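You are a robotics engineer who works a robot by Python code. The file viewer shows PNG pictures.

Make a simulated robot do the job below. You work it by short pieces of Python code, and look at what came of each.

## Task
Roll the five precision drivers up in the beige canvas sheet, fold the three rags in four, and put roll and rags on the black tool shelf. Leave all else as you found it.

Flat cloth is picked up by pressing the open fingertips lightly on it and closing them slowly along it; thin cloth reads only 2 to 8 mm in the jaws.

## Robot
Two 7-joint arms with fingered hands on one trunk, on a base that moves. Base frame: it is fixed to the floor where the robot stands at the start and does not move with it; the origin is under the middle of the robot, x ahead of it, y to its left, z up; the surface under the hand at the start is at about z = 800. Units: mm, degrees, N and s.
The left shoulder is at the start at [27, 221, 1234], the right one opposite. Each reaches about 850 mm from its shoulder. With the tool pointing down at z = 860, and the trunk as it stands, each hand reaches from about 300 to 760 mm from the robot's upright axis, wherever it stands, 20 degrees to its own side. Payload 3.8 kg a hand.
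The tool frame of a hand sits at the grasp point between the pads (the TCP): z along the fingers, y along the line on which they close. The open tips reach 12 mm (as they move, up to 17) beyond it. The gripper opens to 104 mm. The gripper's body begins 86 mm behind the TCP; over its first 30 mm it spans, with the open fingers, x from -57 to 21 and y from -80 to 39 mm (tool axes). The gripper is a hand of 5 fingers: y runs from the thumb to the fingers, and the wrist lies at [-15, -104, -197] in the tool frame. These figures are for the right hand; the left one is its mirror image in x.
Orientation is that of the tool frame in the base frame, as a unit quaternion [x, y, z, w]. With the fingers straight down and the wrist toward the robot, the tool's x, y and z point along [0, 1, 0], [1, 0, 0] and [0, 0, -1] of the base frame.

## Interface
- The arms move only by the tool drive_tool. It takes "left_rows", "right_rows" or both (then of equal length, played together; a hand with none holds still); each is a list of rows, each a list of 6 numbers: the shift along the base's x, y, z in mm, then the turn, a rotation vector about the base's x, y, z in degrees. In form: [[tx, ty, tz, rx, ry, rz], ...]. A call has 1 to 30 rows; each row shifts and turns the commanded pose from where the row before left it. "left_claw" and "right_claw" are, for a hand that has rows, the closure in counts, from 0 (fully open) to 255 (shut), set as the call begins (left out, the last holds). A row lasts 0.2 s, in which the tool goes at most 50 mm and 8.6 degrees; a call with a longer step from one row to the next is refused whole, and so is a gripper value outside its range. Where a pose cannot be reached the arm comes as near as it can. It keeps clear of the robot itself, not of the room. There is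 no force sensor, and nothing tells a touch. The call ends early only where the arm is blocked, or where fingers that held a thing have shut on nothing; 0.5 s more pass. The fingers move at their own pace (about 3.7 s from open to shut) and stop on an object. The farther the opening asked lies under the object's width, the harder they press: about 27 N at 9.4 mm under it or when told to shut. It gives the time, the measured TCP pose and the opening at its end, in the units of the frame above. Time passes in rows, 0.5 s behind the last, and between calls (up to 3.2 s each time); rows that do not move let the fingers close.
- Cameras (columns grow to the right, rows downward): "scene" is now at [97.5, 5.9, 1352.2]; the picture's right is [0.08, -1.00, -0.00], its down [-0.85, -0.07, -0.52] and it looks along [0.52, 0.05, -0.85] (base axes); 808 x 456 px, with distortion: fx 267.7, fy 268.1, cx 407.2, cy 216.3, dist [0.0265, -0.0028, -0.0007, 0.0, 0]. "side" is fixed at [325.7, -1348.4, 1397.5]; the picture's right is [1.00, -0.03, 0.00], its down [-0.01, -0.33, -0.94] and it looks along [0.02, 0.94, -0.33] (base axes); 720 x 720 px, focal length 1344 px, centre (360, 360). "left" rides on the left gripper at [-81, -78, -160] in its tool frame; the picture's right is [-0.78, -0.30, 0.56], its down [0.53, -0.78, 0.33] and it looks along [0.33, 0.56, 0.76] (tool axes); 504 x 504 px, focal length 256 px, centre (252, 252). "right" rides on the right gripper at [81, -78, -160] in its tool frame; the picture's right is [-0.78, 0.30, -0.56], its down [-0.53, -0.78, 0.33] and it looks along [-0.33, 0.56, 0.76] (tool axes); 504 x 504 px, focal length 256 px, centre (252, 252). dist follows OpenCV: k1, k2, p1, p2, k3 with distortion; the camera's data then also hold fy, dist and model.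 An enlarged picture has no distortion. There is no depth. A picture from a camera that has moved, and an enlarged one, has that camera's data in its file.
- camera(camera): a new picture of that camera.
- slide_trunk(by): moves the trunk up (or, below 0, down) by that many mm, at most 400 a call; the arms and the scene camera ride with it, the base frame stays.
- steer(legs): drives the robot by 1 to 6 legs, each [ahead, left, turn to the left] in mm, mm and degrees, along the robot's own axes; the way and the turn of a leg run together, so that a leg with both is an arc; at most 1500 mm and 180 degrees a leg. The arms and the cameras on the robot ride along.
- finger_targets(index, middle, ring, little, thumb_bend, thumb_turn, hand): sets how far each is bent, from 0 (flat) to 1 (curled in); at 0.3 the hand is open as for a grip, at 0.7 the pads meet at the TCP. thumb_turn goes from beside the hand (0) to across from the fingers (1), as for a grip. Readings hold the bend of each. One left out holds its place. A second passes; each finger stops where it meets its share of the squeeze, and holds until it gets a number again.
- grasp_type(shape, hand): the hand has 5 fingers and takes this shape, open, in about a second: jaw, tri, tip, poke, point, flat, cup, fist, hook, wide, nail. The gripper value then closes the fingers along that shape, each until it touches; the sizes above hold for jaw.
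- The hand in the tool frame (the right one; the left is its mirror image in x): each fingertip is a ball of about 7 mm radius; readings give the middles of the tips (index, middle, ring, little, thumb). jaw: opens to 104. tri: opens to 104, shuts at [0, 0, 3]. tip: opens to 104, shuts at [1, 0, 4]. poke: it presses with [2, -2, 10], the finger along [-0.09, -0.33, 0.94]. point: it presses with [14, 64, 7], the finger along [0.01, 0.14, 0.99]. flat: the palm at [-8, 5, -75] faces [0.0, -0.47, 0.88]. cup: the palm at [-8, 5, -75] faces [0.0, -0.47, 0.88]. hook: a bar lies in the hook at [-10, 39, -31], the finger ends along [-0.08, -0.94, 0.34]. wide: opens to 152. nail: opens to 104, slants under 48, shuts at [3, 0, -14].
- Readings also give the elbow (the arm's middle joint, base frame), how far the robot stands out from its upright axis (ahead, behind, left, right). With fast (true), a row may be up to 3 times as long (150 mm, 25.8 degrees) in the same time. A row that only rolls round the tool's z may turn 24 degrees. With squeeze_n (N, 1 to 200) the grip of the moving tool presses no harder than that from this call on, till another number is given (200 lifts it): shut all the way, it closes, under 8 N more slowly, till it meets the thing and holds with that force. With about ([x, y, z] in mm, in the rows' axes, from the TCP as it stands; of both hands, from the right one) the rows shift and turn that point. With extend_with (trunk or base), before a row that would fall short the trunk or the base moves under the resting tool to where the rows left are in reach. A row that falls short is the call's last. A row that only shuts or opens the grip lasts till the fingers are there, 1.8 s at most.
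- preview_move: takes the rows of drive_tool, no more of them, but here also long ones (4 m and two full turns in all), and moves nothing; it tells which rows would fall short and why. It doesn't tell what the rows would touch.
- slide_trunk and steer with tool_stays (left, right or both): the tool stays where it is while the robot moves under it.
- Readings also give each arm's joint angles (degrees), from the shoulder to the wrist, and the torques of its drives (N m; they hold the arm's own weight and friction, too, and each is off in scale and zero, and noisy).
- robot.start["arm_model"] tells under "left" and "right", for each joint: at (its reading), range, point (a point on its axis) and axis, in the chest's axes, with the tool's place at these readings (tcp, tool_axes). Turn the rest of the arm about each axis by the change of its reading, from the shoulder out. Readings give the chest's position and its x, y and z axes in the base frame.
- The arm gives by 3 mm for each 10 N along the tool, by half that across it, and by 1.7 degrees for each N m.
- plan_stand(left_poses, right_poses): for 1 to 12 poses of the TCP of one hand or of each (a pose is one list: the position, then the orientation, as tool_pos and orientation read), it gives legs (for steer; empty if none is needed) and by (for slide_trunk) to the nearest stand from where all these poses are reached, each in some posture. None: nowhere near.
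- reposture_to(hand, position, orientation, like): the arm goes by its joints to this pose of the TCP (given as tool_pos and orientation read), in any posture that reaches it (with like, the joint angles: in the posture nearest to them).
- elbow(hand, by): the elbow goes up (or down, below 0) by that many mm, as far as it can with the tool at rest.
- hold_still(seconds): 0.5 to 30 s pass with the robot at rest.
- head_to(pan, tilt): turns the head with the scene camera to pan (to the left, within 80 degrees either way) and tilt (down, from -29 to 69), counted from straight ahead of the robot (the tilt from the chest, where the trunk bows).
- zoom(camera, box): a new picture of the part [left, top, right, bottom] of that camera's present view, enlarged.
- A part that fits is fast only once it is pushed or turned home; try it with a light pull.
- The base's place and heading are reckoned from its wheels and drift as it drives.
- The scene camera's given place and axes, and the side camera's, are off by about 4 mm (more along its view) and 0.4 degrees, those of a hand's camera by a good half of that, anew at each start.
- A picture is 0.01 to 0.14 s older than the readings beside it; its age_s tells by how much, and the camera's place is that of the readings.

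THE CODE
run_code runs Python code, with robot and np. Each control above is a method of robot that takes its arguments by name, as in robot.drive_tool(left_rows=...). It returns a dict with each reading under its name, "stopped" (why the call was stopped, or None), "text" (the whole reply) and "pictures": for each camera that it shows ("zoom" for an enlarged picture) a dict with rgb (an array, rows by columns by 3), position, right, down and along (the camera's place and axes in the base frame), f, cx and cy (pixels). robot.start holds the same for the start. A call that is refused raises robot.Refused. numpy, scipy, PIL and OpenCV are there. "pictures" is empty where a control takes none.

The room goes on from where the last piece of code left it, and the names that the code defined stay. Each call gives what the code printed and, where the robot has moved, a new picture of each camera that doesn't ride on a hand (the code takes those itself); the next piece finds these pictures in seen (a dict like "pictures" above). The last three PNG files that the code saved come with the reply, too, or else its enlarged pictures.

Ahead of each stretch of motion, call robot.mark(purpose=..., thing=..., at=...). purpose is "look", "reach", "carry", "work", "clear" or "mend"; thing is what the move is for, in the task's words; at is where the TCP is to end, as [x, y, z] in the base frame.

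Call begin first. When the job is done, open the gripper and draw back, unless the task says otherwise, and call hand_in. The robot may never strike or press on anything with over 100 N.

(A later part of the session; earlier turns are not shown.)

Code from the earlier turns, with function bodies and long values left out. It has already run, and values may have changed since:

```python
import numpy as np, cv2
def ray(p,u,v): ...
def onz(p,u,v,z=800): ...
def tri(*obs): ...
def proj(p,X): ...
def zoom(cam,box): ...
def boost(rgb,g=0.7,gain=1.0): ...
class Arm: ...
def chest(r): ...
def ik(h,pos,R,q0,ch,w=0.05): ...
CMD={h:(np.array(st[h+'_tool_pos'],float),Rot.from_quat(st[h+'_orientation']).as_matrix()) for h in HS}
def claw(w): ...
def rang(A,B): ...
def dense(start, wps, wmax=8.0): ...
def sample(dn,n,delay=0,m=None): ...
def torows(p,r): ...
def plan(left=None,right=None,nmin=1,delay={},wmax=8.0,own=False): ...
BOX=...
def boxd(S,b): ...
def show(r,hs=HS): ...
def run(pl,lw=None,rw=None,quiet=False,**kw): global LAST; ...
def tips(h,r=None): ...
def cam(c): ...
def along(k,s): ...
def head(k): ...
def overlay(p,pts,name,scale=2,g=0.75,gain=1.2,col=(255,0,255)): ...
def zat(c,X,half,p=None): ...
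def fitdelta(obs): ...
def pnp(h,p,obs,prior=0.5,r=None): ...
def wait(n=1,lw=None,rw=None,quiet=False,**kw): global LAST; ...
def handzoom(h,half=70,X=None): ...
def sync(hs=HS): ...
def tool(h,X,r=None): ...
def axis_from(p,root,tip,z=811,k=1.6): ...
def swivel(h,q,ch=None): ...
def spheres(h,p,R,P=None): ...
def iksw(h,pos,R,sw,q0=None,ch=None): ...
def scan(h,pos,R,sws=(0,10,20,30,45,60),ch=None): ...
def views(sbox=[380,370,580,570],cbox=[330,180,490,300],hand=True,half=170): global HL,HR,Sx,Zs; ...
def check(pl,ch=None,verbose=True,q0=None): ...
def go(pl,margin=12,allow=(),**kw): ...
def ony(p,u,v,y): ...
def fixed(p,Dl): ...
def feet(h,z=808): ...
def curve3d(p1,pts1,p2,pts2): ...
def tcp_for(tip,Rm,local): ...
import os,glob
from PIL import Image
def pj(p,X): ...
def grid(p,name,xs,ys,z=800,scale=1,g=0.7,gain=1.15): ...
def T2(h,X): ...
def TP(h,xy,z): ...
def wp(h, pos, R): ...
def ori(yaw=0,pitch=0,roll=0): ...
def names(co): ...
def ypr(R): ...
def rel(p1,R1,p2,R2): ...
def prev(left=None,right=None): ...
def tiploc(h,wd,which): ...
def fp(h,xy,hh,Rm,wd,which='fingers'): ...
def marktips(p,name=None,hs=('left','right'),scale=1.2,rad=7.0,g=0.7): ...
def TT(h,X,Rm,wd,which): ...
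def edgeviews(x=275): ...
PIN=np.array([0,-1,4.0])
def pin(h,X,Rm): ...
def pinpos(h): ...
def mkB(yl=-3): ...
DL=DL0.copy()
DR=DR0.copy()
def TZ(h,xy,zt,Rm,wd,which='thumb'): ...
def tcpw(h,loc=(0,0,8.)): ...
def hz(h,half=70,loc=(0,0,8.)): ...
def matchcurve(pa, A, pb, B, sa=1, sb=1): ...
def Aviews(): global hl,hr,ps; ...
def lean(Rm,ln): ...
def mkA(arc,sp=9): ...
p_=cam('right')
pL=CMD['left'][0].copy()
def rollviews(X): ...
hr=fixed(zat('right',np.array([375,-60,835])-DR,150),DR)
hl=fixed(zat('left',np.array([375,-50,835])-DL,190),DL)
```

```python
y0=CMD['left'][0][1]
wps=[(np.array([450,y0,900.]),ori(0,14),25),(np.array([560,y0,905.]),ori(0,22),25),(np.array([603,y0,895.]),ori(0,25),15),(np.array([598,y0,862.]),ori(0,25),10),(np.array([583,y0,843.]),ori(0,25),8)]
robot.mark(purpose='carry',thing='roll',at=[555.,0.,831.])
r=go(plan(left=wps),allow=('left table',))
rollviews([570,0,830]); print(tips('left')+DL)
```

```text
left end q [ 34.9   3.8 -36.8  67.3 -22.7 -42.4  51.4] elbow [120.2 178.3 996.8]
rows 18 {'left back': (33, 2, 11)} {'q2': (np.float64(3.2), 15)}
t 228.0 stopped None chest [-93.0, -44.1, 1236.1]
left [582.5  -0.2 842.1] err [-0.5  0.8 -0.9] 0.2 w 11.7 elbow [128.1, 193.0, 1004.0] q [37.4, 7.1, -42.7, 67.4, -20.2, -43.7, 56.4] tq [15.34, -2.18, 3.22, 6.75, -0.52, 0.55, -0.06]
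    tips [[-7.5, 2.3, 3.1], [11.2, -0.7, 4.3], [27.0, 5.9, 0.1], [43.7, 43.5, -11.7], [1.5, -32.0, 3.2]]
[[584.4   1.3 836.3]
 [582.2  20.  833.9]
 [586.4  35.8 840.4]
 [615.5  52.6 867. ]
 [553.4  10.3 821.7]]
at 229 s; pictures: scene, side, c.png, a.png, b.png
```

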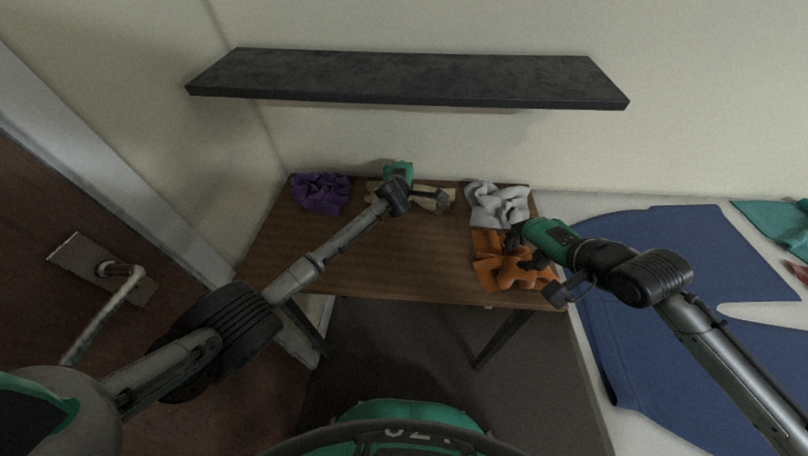

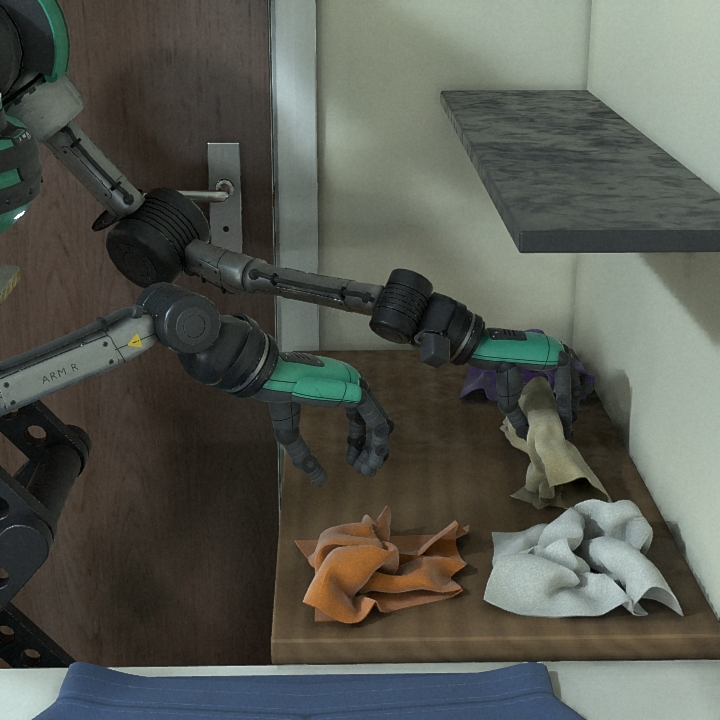

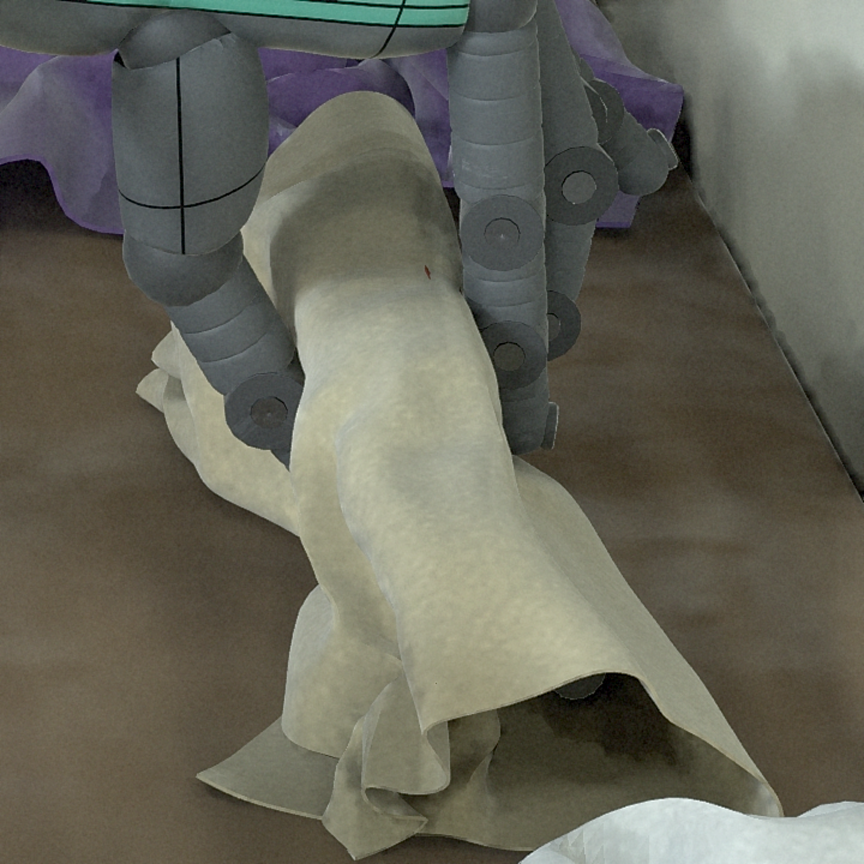

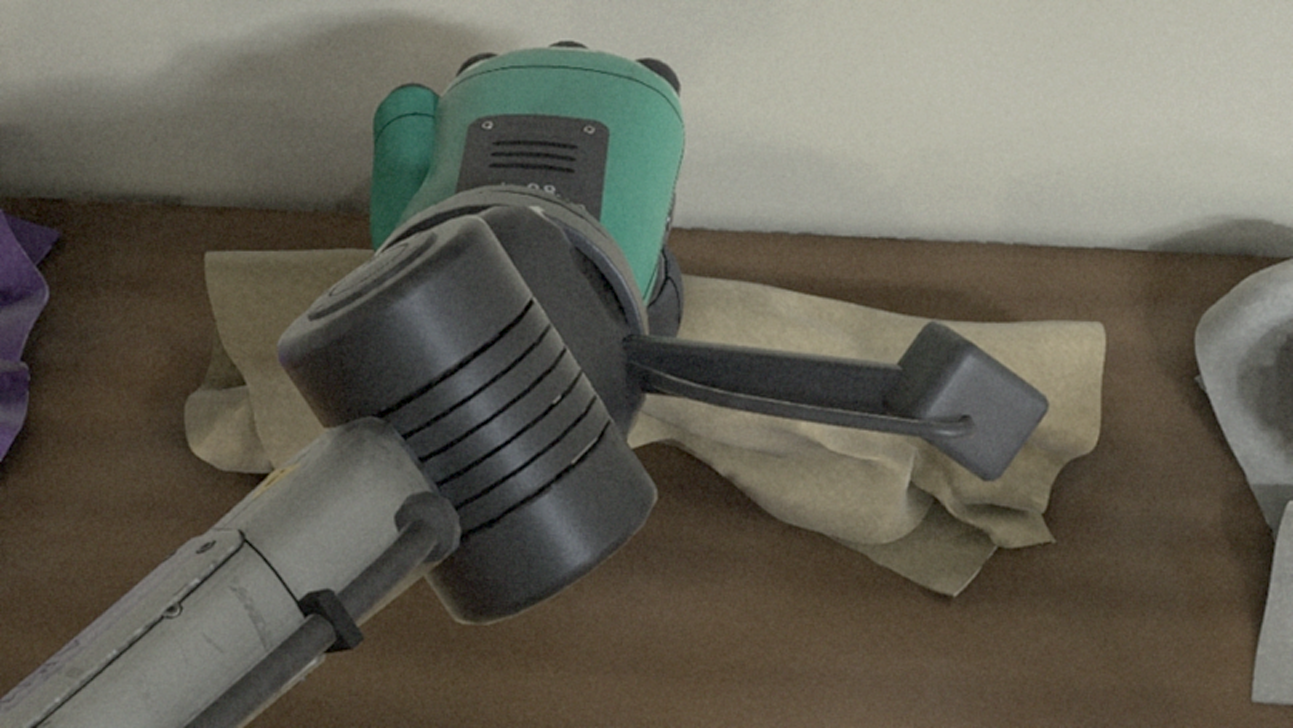

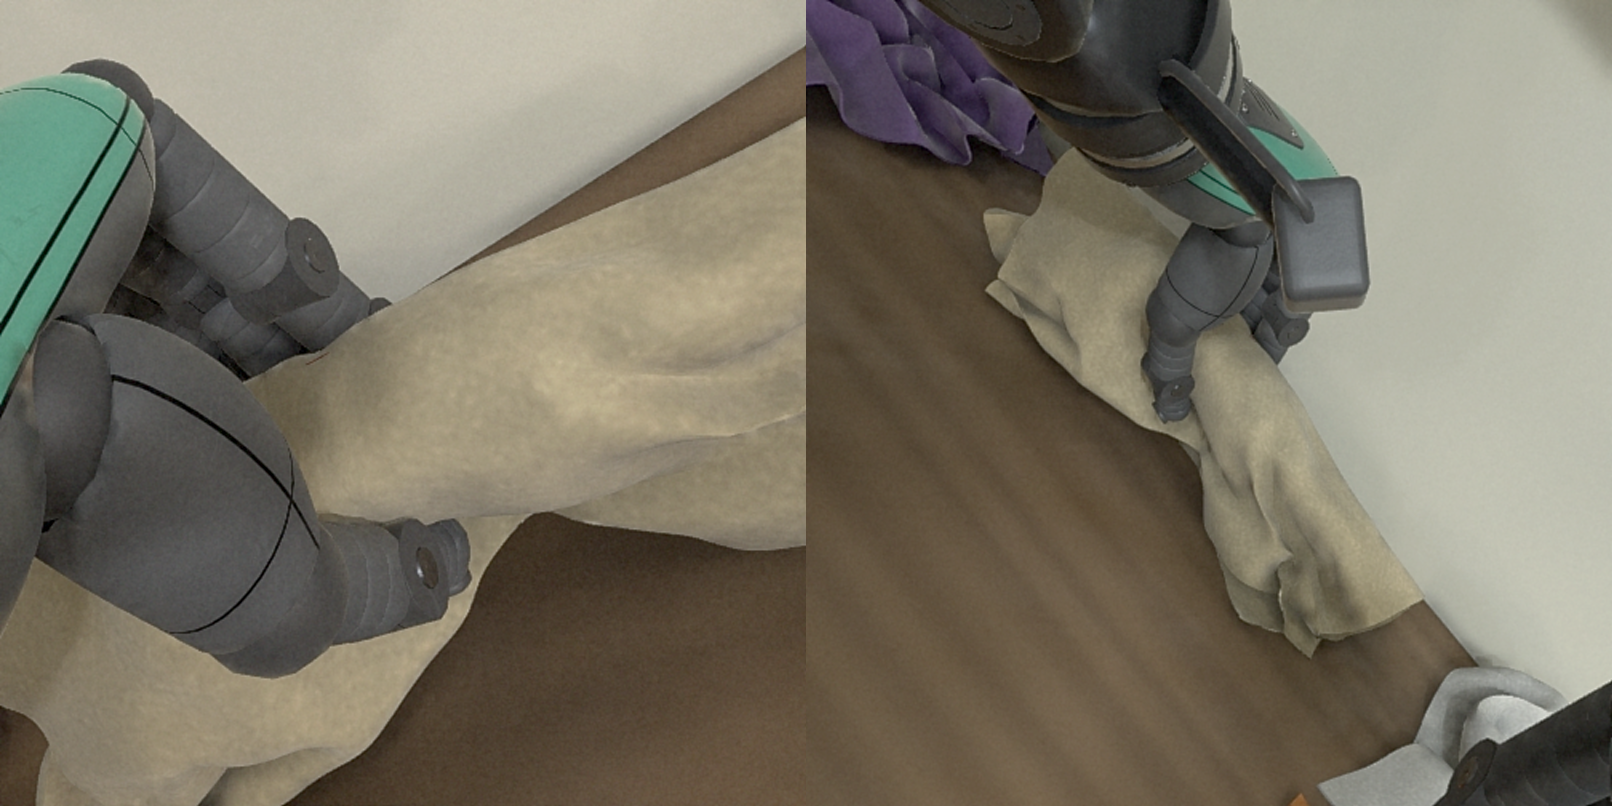

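```python
wps=[(np.array([562,y0,839.]),ori(0,33),7),(np.array([545,y0,836.5]),ori(0,39),7)]
r=go(plan(left=wps),allow=('left table',))
rollviews([540,0,825]); print(tips('left')+DL)
```

```text
left end q [ 25.4   9.7 -43.2  75.8 -50.3 -38.9  78.1] elbow [ 76.3 205.8 972. ]
rows 7 {} {'q2': (np.float64(6.9), 0)}
t 230.9 stopped None chest [-93.2, -44.0, 1236.0]
left [545.4  -0.9 837.5] err [0.4 0.1 1. ] 0.3 w 11.5 elbow [78.0, 208.0, 972.9] q [25.8, 10.1, -43.8, 75.9, -50.2, -39.1, 78.7] tq [10.54, -2.3, 2.39, 6.06, -0.46, 0.21, 0.02]
    tips [[-7.5, 2.3, 3.1], [11.2, -0.7, 4.3], [27.0, 5.9, 0.1], [43.7, 43.5, -11.7], [1.5, -32.0, 3.2]]
[[547.6   0.6 832.6]
 [546.1  19.3 829.7]
 [548.5  35.1 837.1]
 [570.2  51.8 870. ]
 [521.1   9.6 810.8]]
at 231 s; pictures: scene, side, c.png, a.png, b.png
```

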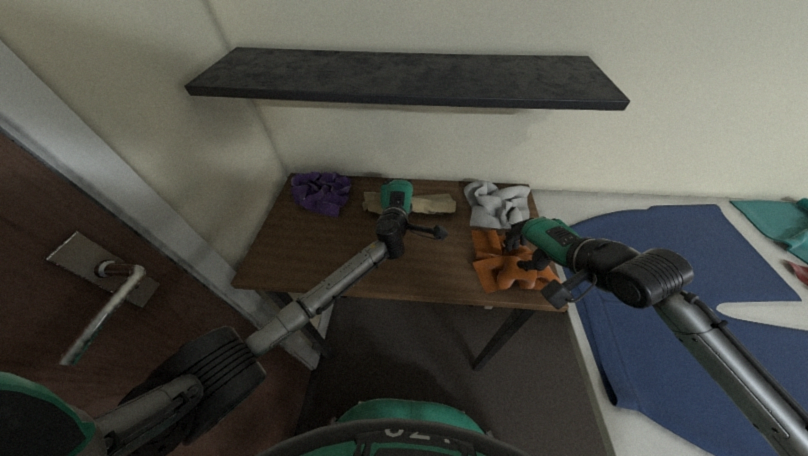

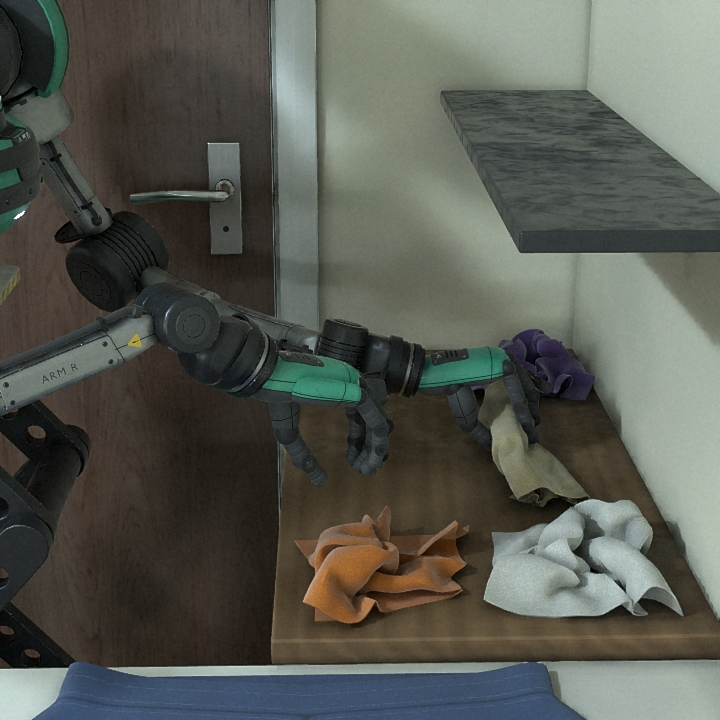

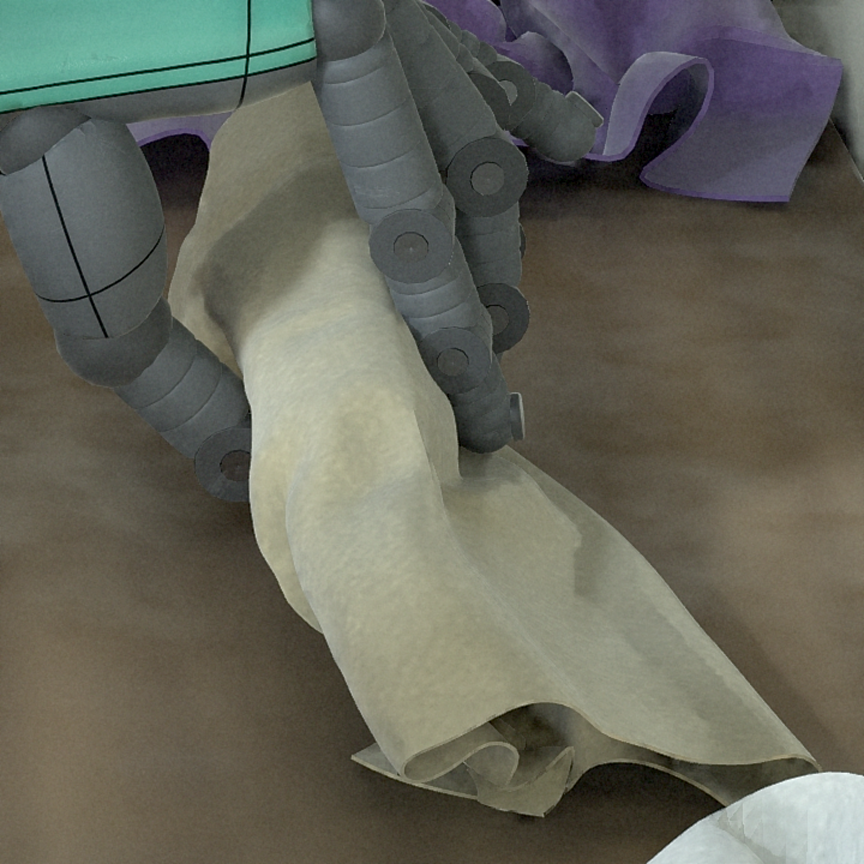

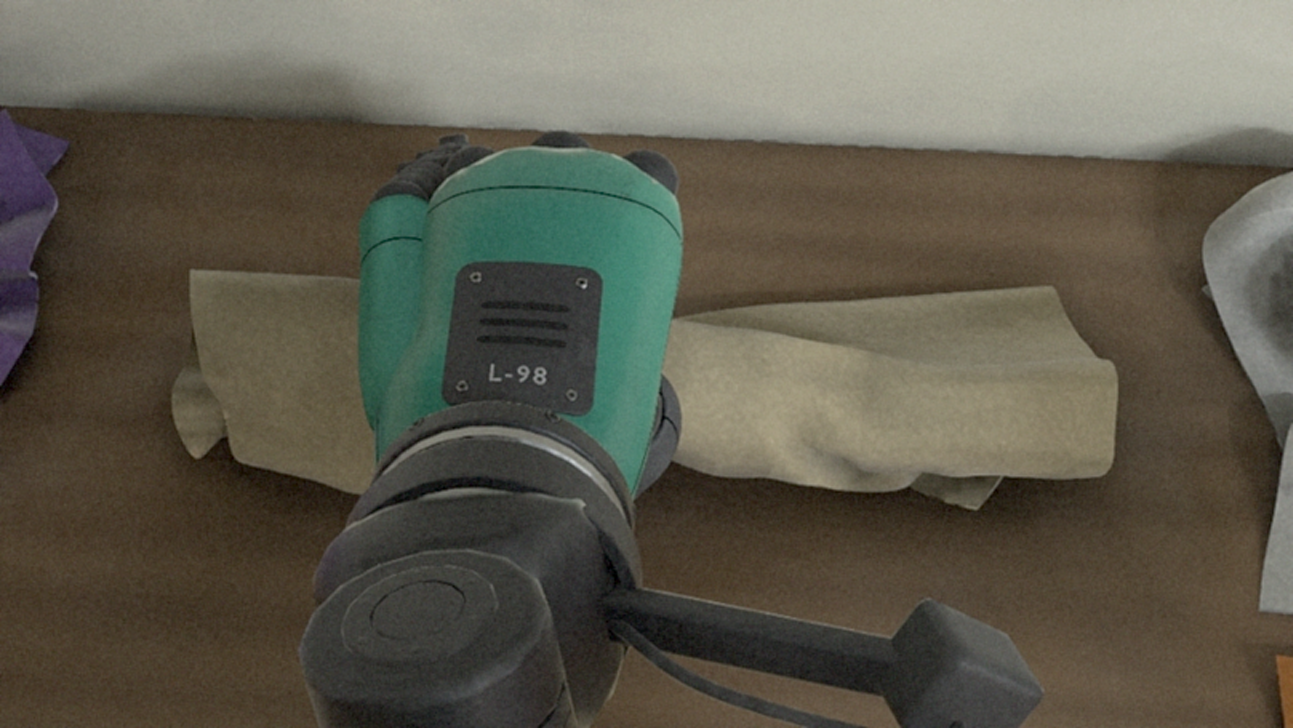

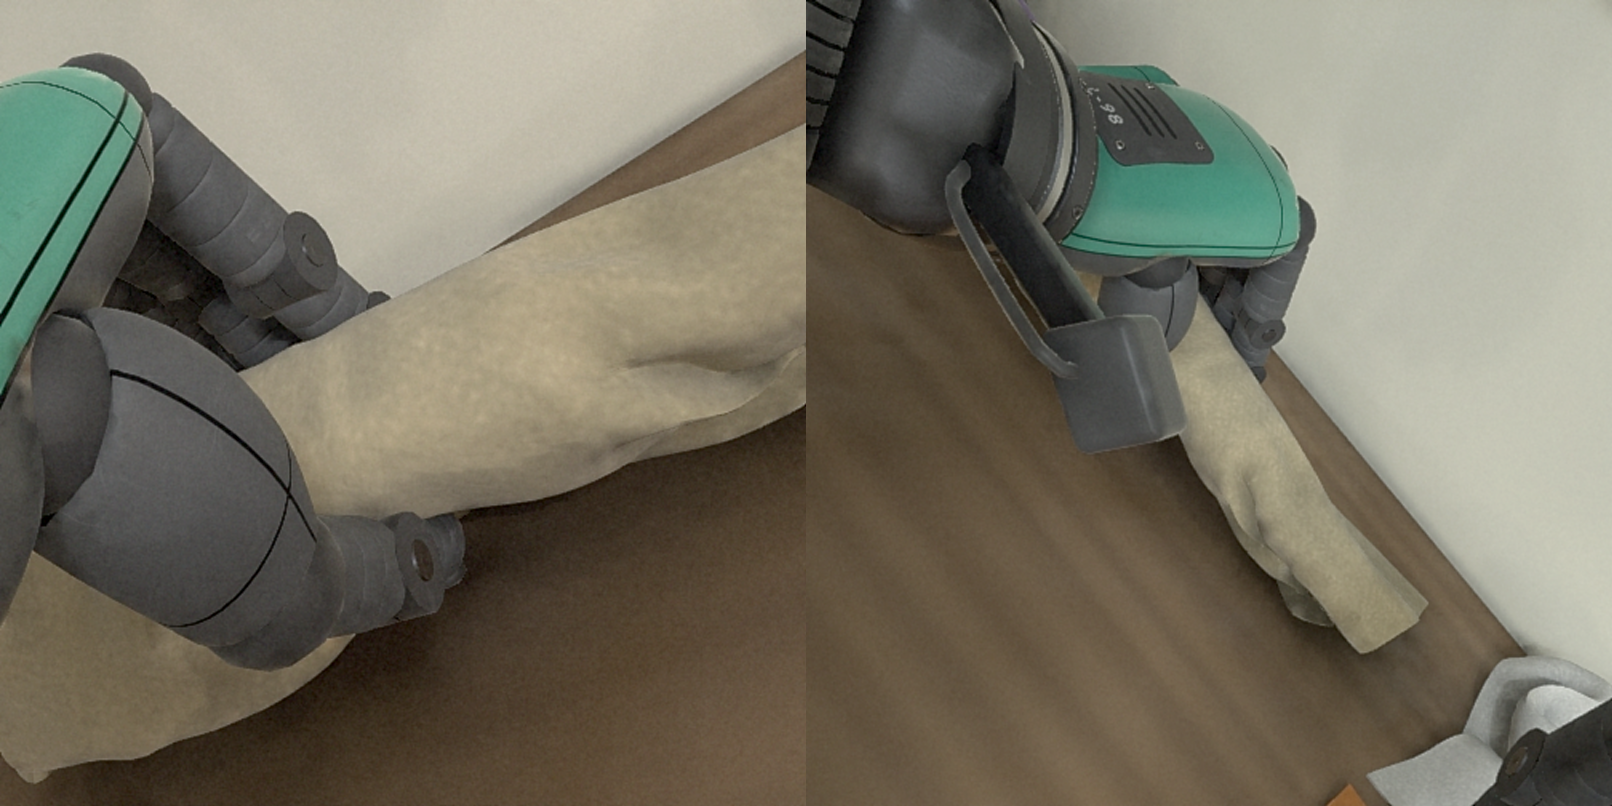

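```python
import inspect
S=cam('scene'); Image.fromarray(S['rgb']).resize((1616,912)).save('a.png')
Sd=zoom('side',[250,300,650,700]); Image.fromarray(Sd['rgb']).save('c.png')
HL=cam('left');HR=cam('right')
Image.fromarray(np.hstack([HL['rgb'],HR['rgb']])).resize((1612,806)).save('b.png')
print(PIN); print(BOX)
```

```text
[ 0. -1.  4.]
{'shelf': ([475, -362, 1132], [665, 390, 1150]), 'back': ([665, -900, 0], [900, 900, 2500]), 'leftwall': ([-900, 405, 0], [900, 900, 2500]), 'lever': ([62, 350, 1004], [202, 420, 1027]), 'table': ([277, -360, 770], [665, 392, 798.5])}
at 231 s; pictures: a.png, c.png, b.png
```

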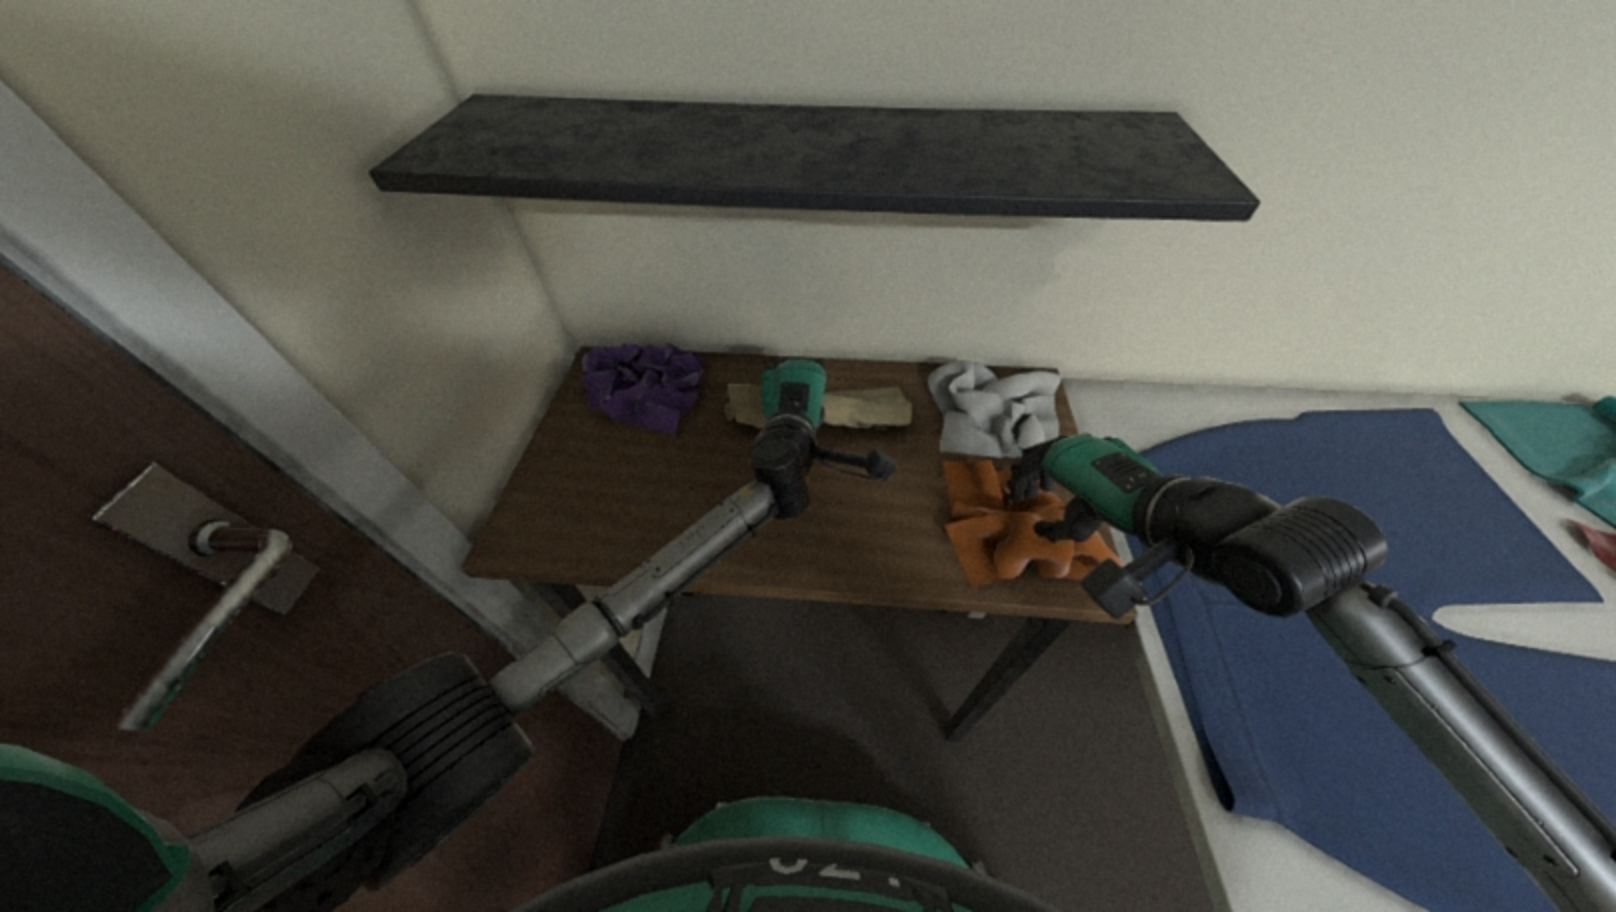

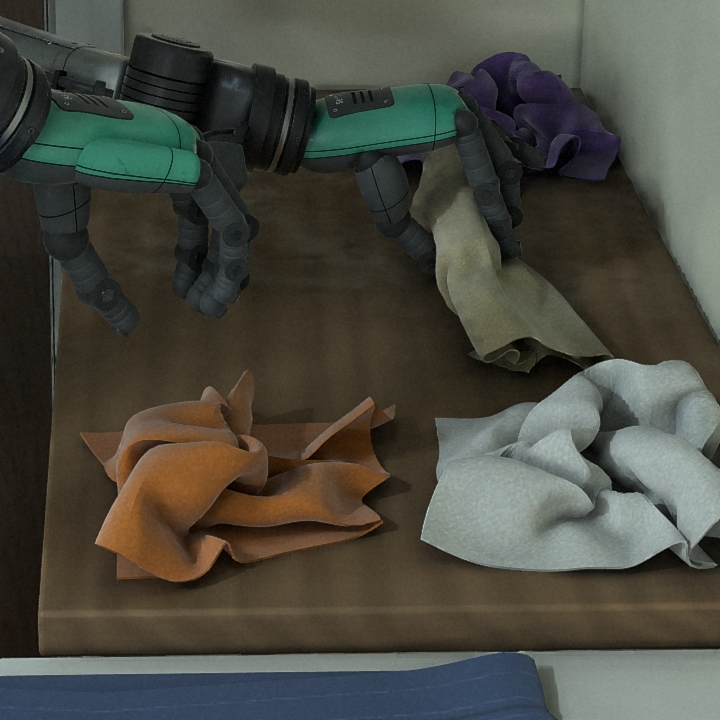

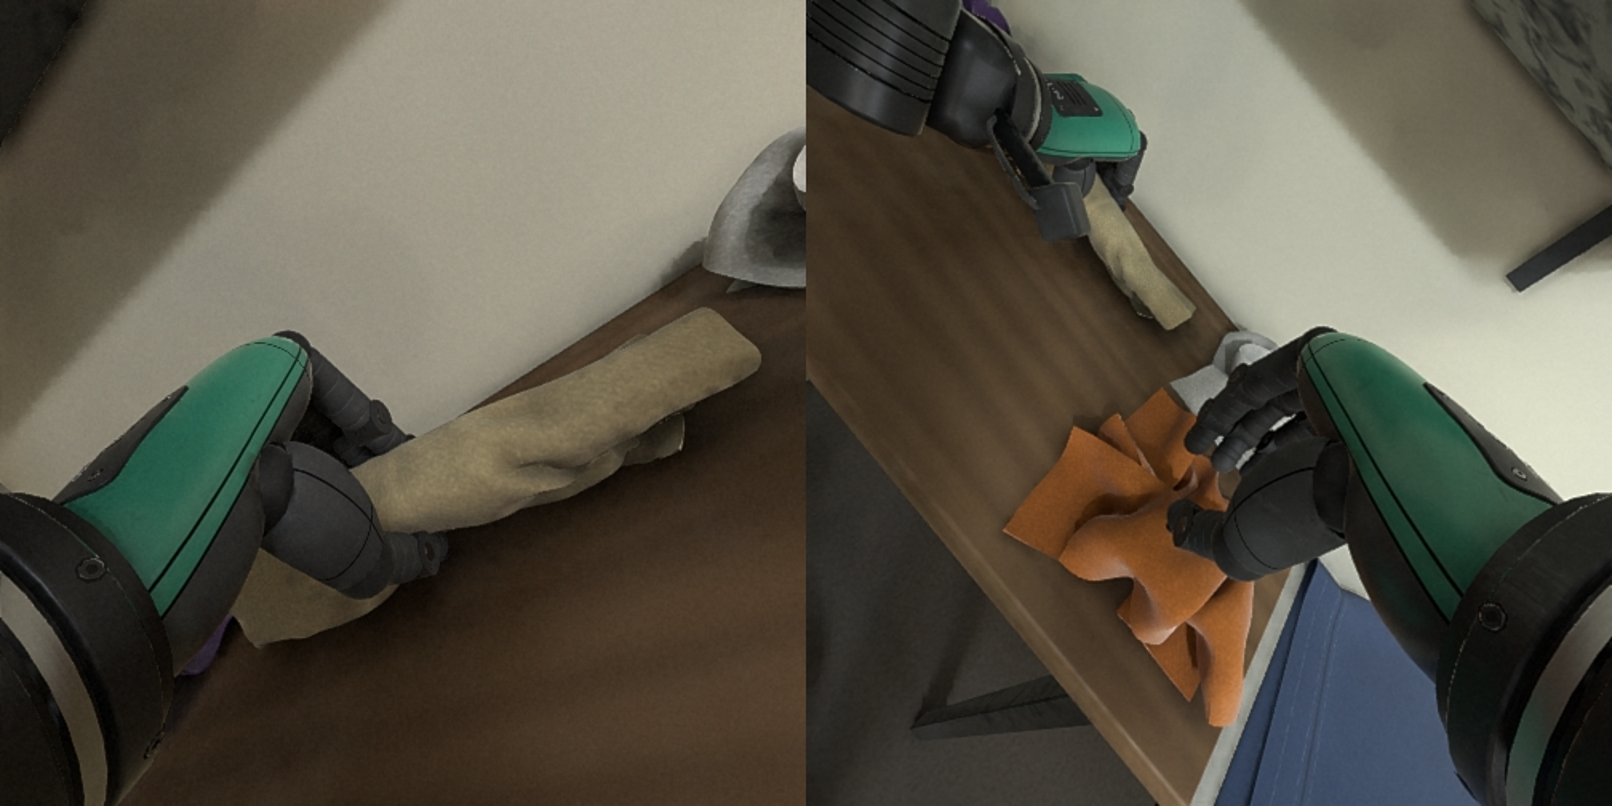

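```python
robot.mark(purpose='clear',thing='canvas roll',at=[470,30,900])
LAST=robot.finger_targets(index=0.33,middle=0.33,ring=0.33,little=0.33,hand='left')
print(LAST['left_bend'],tips('left')+DL)
rollviews([535,0,820])
```

```text
[0.6, 0.68, 0.55, 0.46, 0.57, 1.0] [[557.    1.2 835.2]
 [553.1  18.5 835.6]
 [565.4  34.4 845.5]
 [567.2  48.2 866.9]
 [520.7   9.2 810.7]]
at 234 s; pictures: scene, side, c.png, a.png, b.png
```

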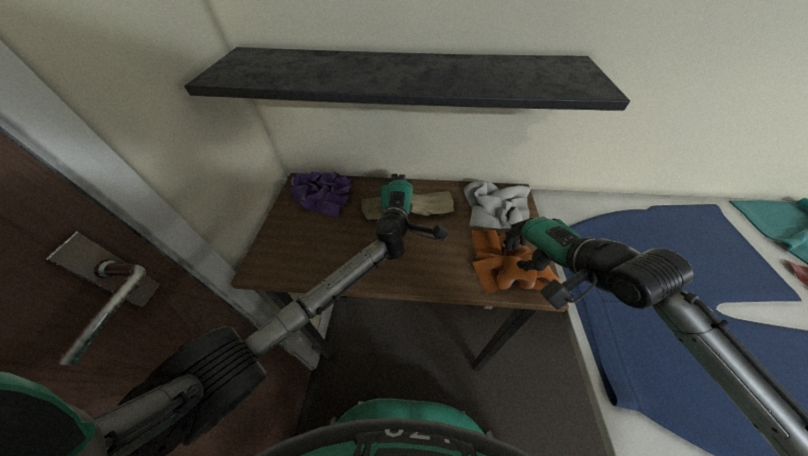

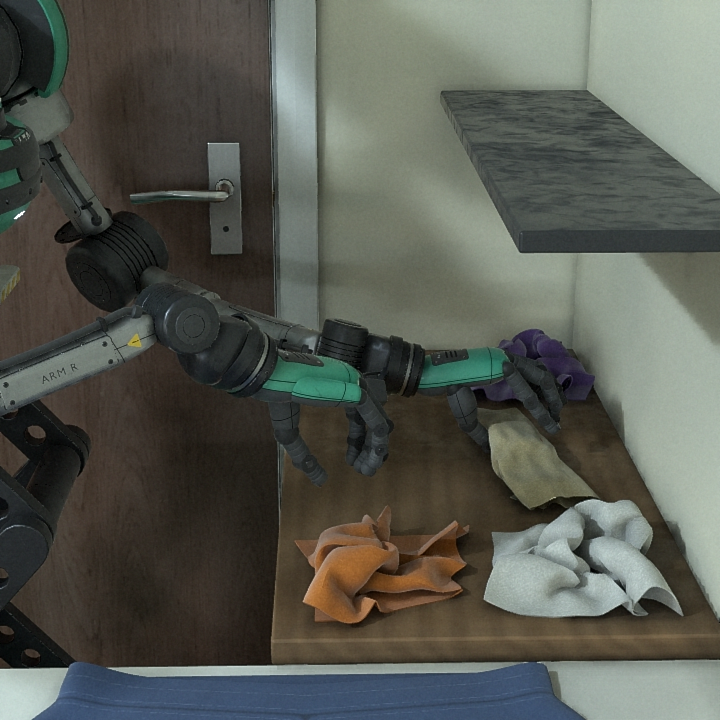

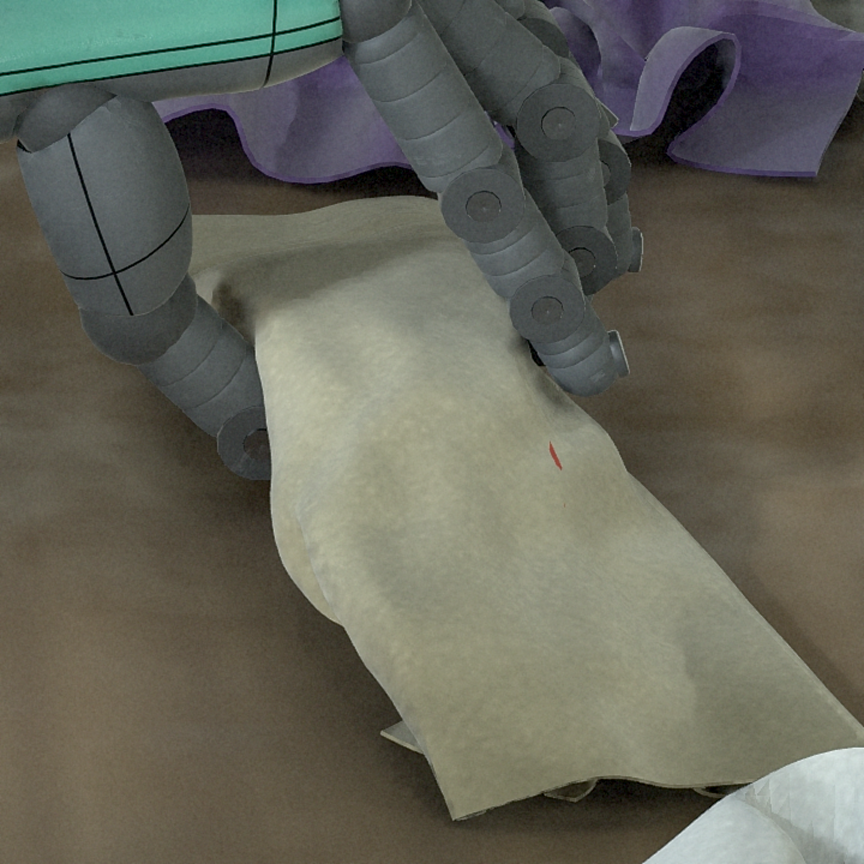

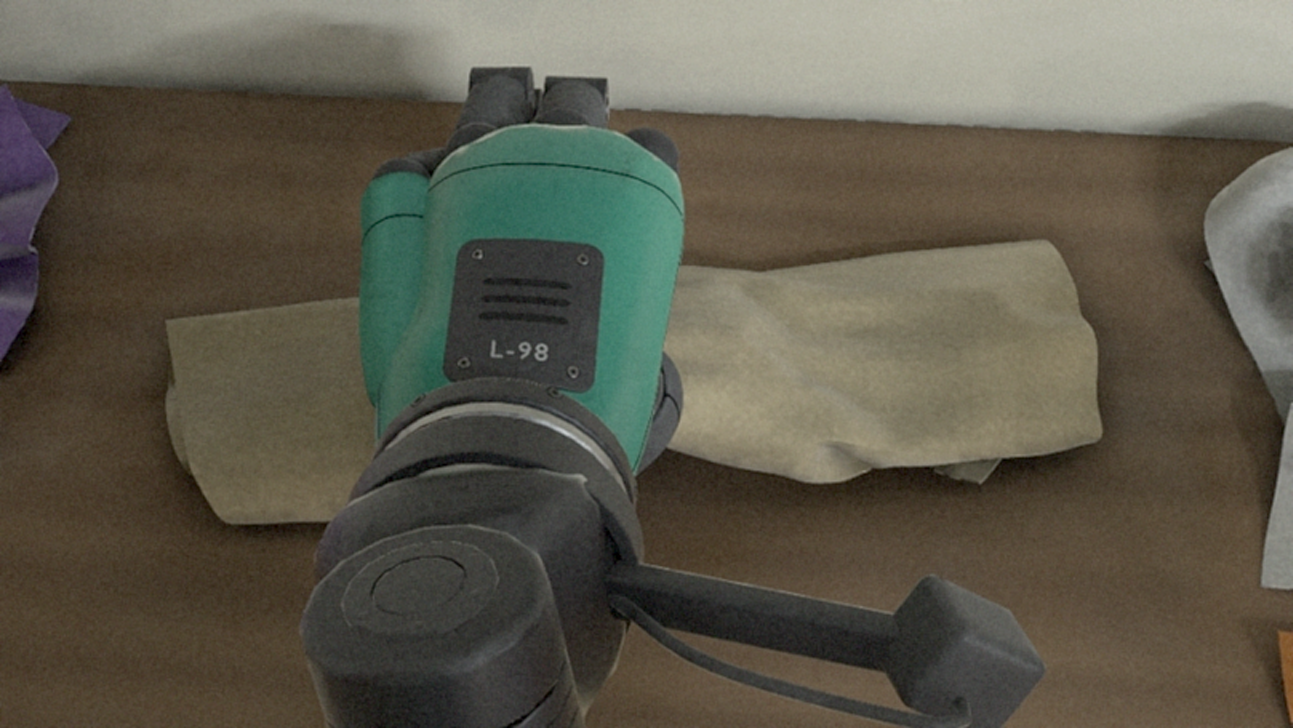

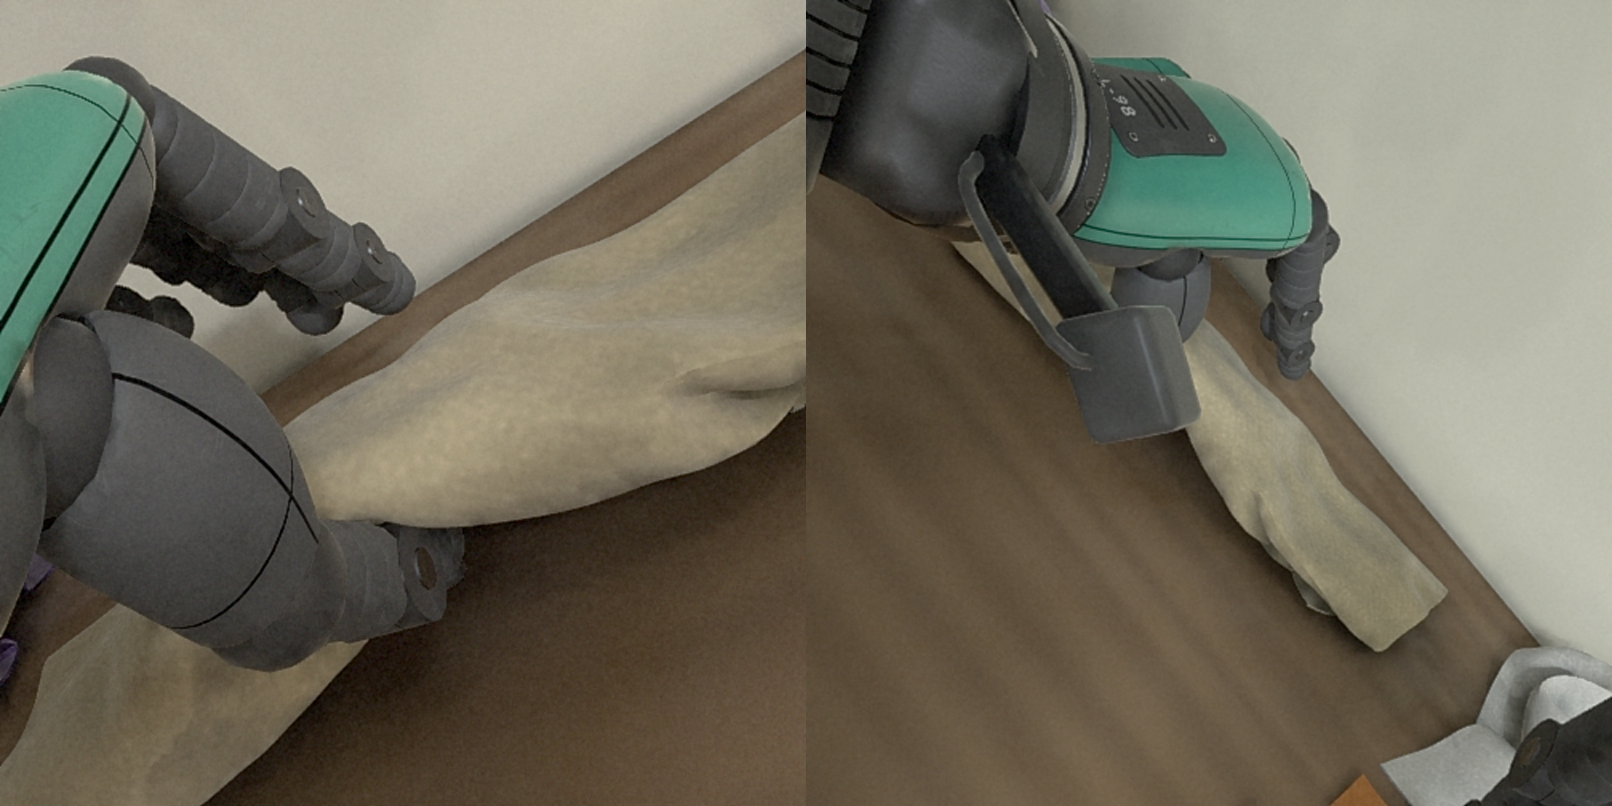

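```python
p,R=CMD['left']
pl=plan(left=[(p+[-14,0,2],None,6),(p+[-26,0,12],None,8),(p+[-50,5,55],ori(-5,30),18)])
r=go(pl,allow=('left table',))
print(LAST['left_bend'],tips('left')+DL)
rollviews([535,0,820])
```

```text
left end q [ 25.2  20.9 -45.1  99.2 -20.3 -51.7  55.8] elbow [ 70.2 261.6 981.4]
rows 9 {'left lever': (15, 16, 9)} {'q2': (np.float64(10.0), 0)}
t 236.0 stopped None chest [-93.1, -44.0, 1236.0]
left [495.    4.4 891.3] err [ 0.   0.4 -0.2] 0.2 w 71.0 elbow [65.9, 256.1, 978.0] q [24.0, 19.7, -43.5, 99.3, -20.6, -51.6, 54.1] tq [11.29, -0.33, 3.87, 6.4, -0.74, 0.69, 0.02]
    tips [[-5.6, 53.9, 4.8], [11.7, 54.5, 4.2], [27.6, 56.4, -0.3], [41.7, 52.0, -16.6], [0.7, -32.0, 2.6]]
[0.34, 0.33, 0.33, 0.37, 0.5, 1.0] [[542.    3.7 910. ]
 [543.6  20.9 910.9]
 [544.4  36.8 915.7]
 [533.6  51.9 927.7]
 [467.2  16.3 869.1]]
at 236 s; pictures: scene, side, c.png, a.png, b.png
```

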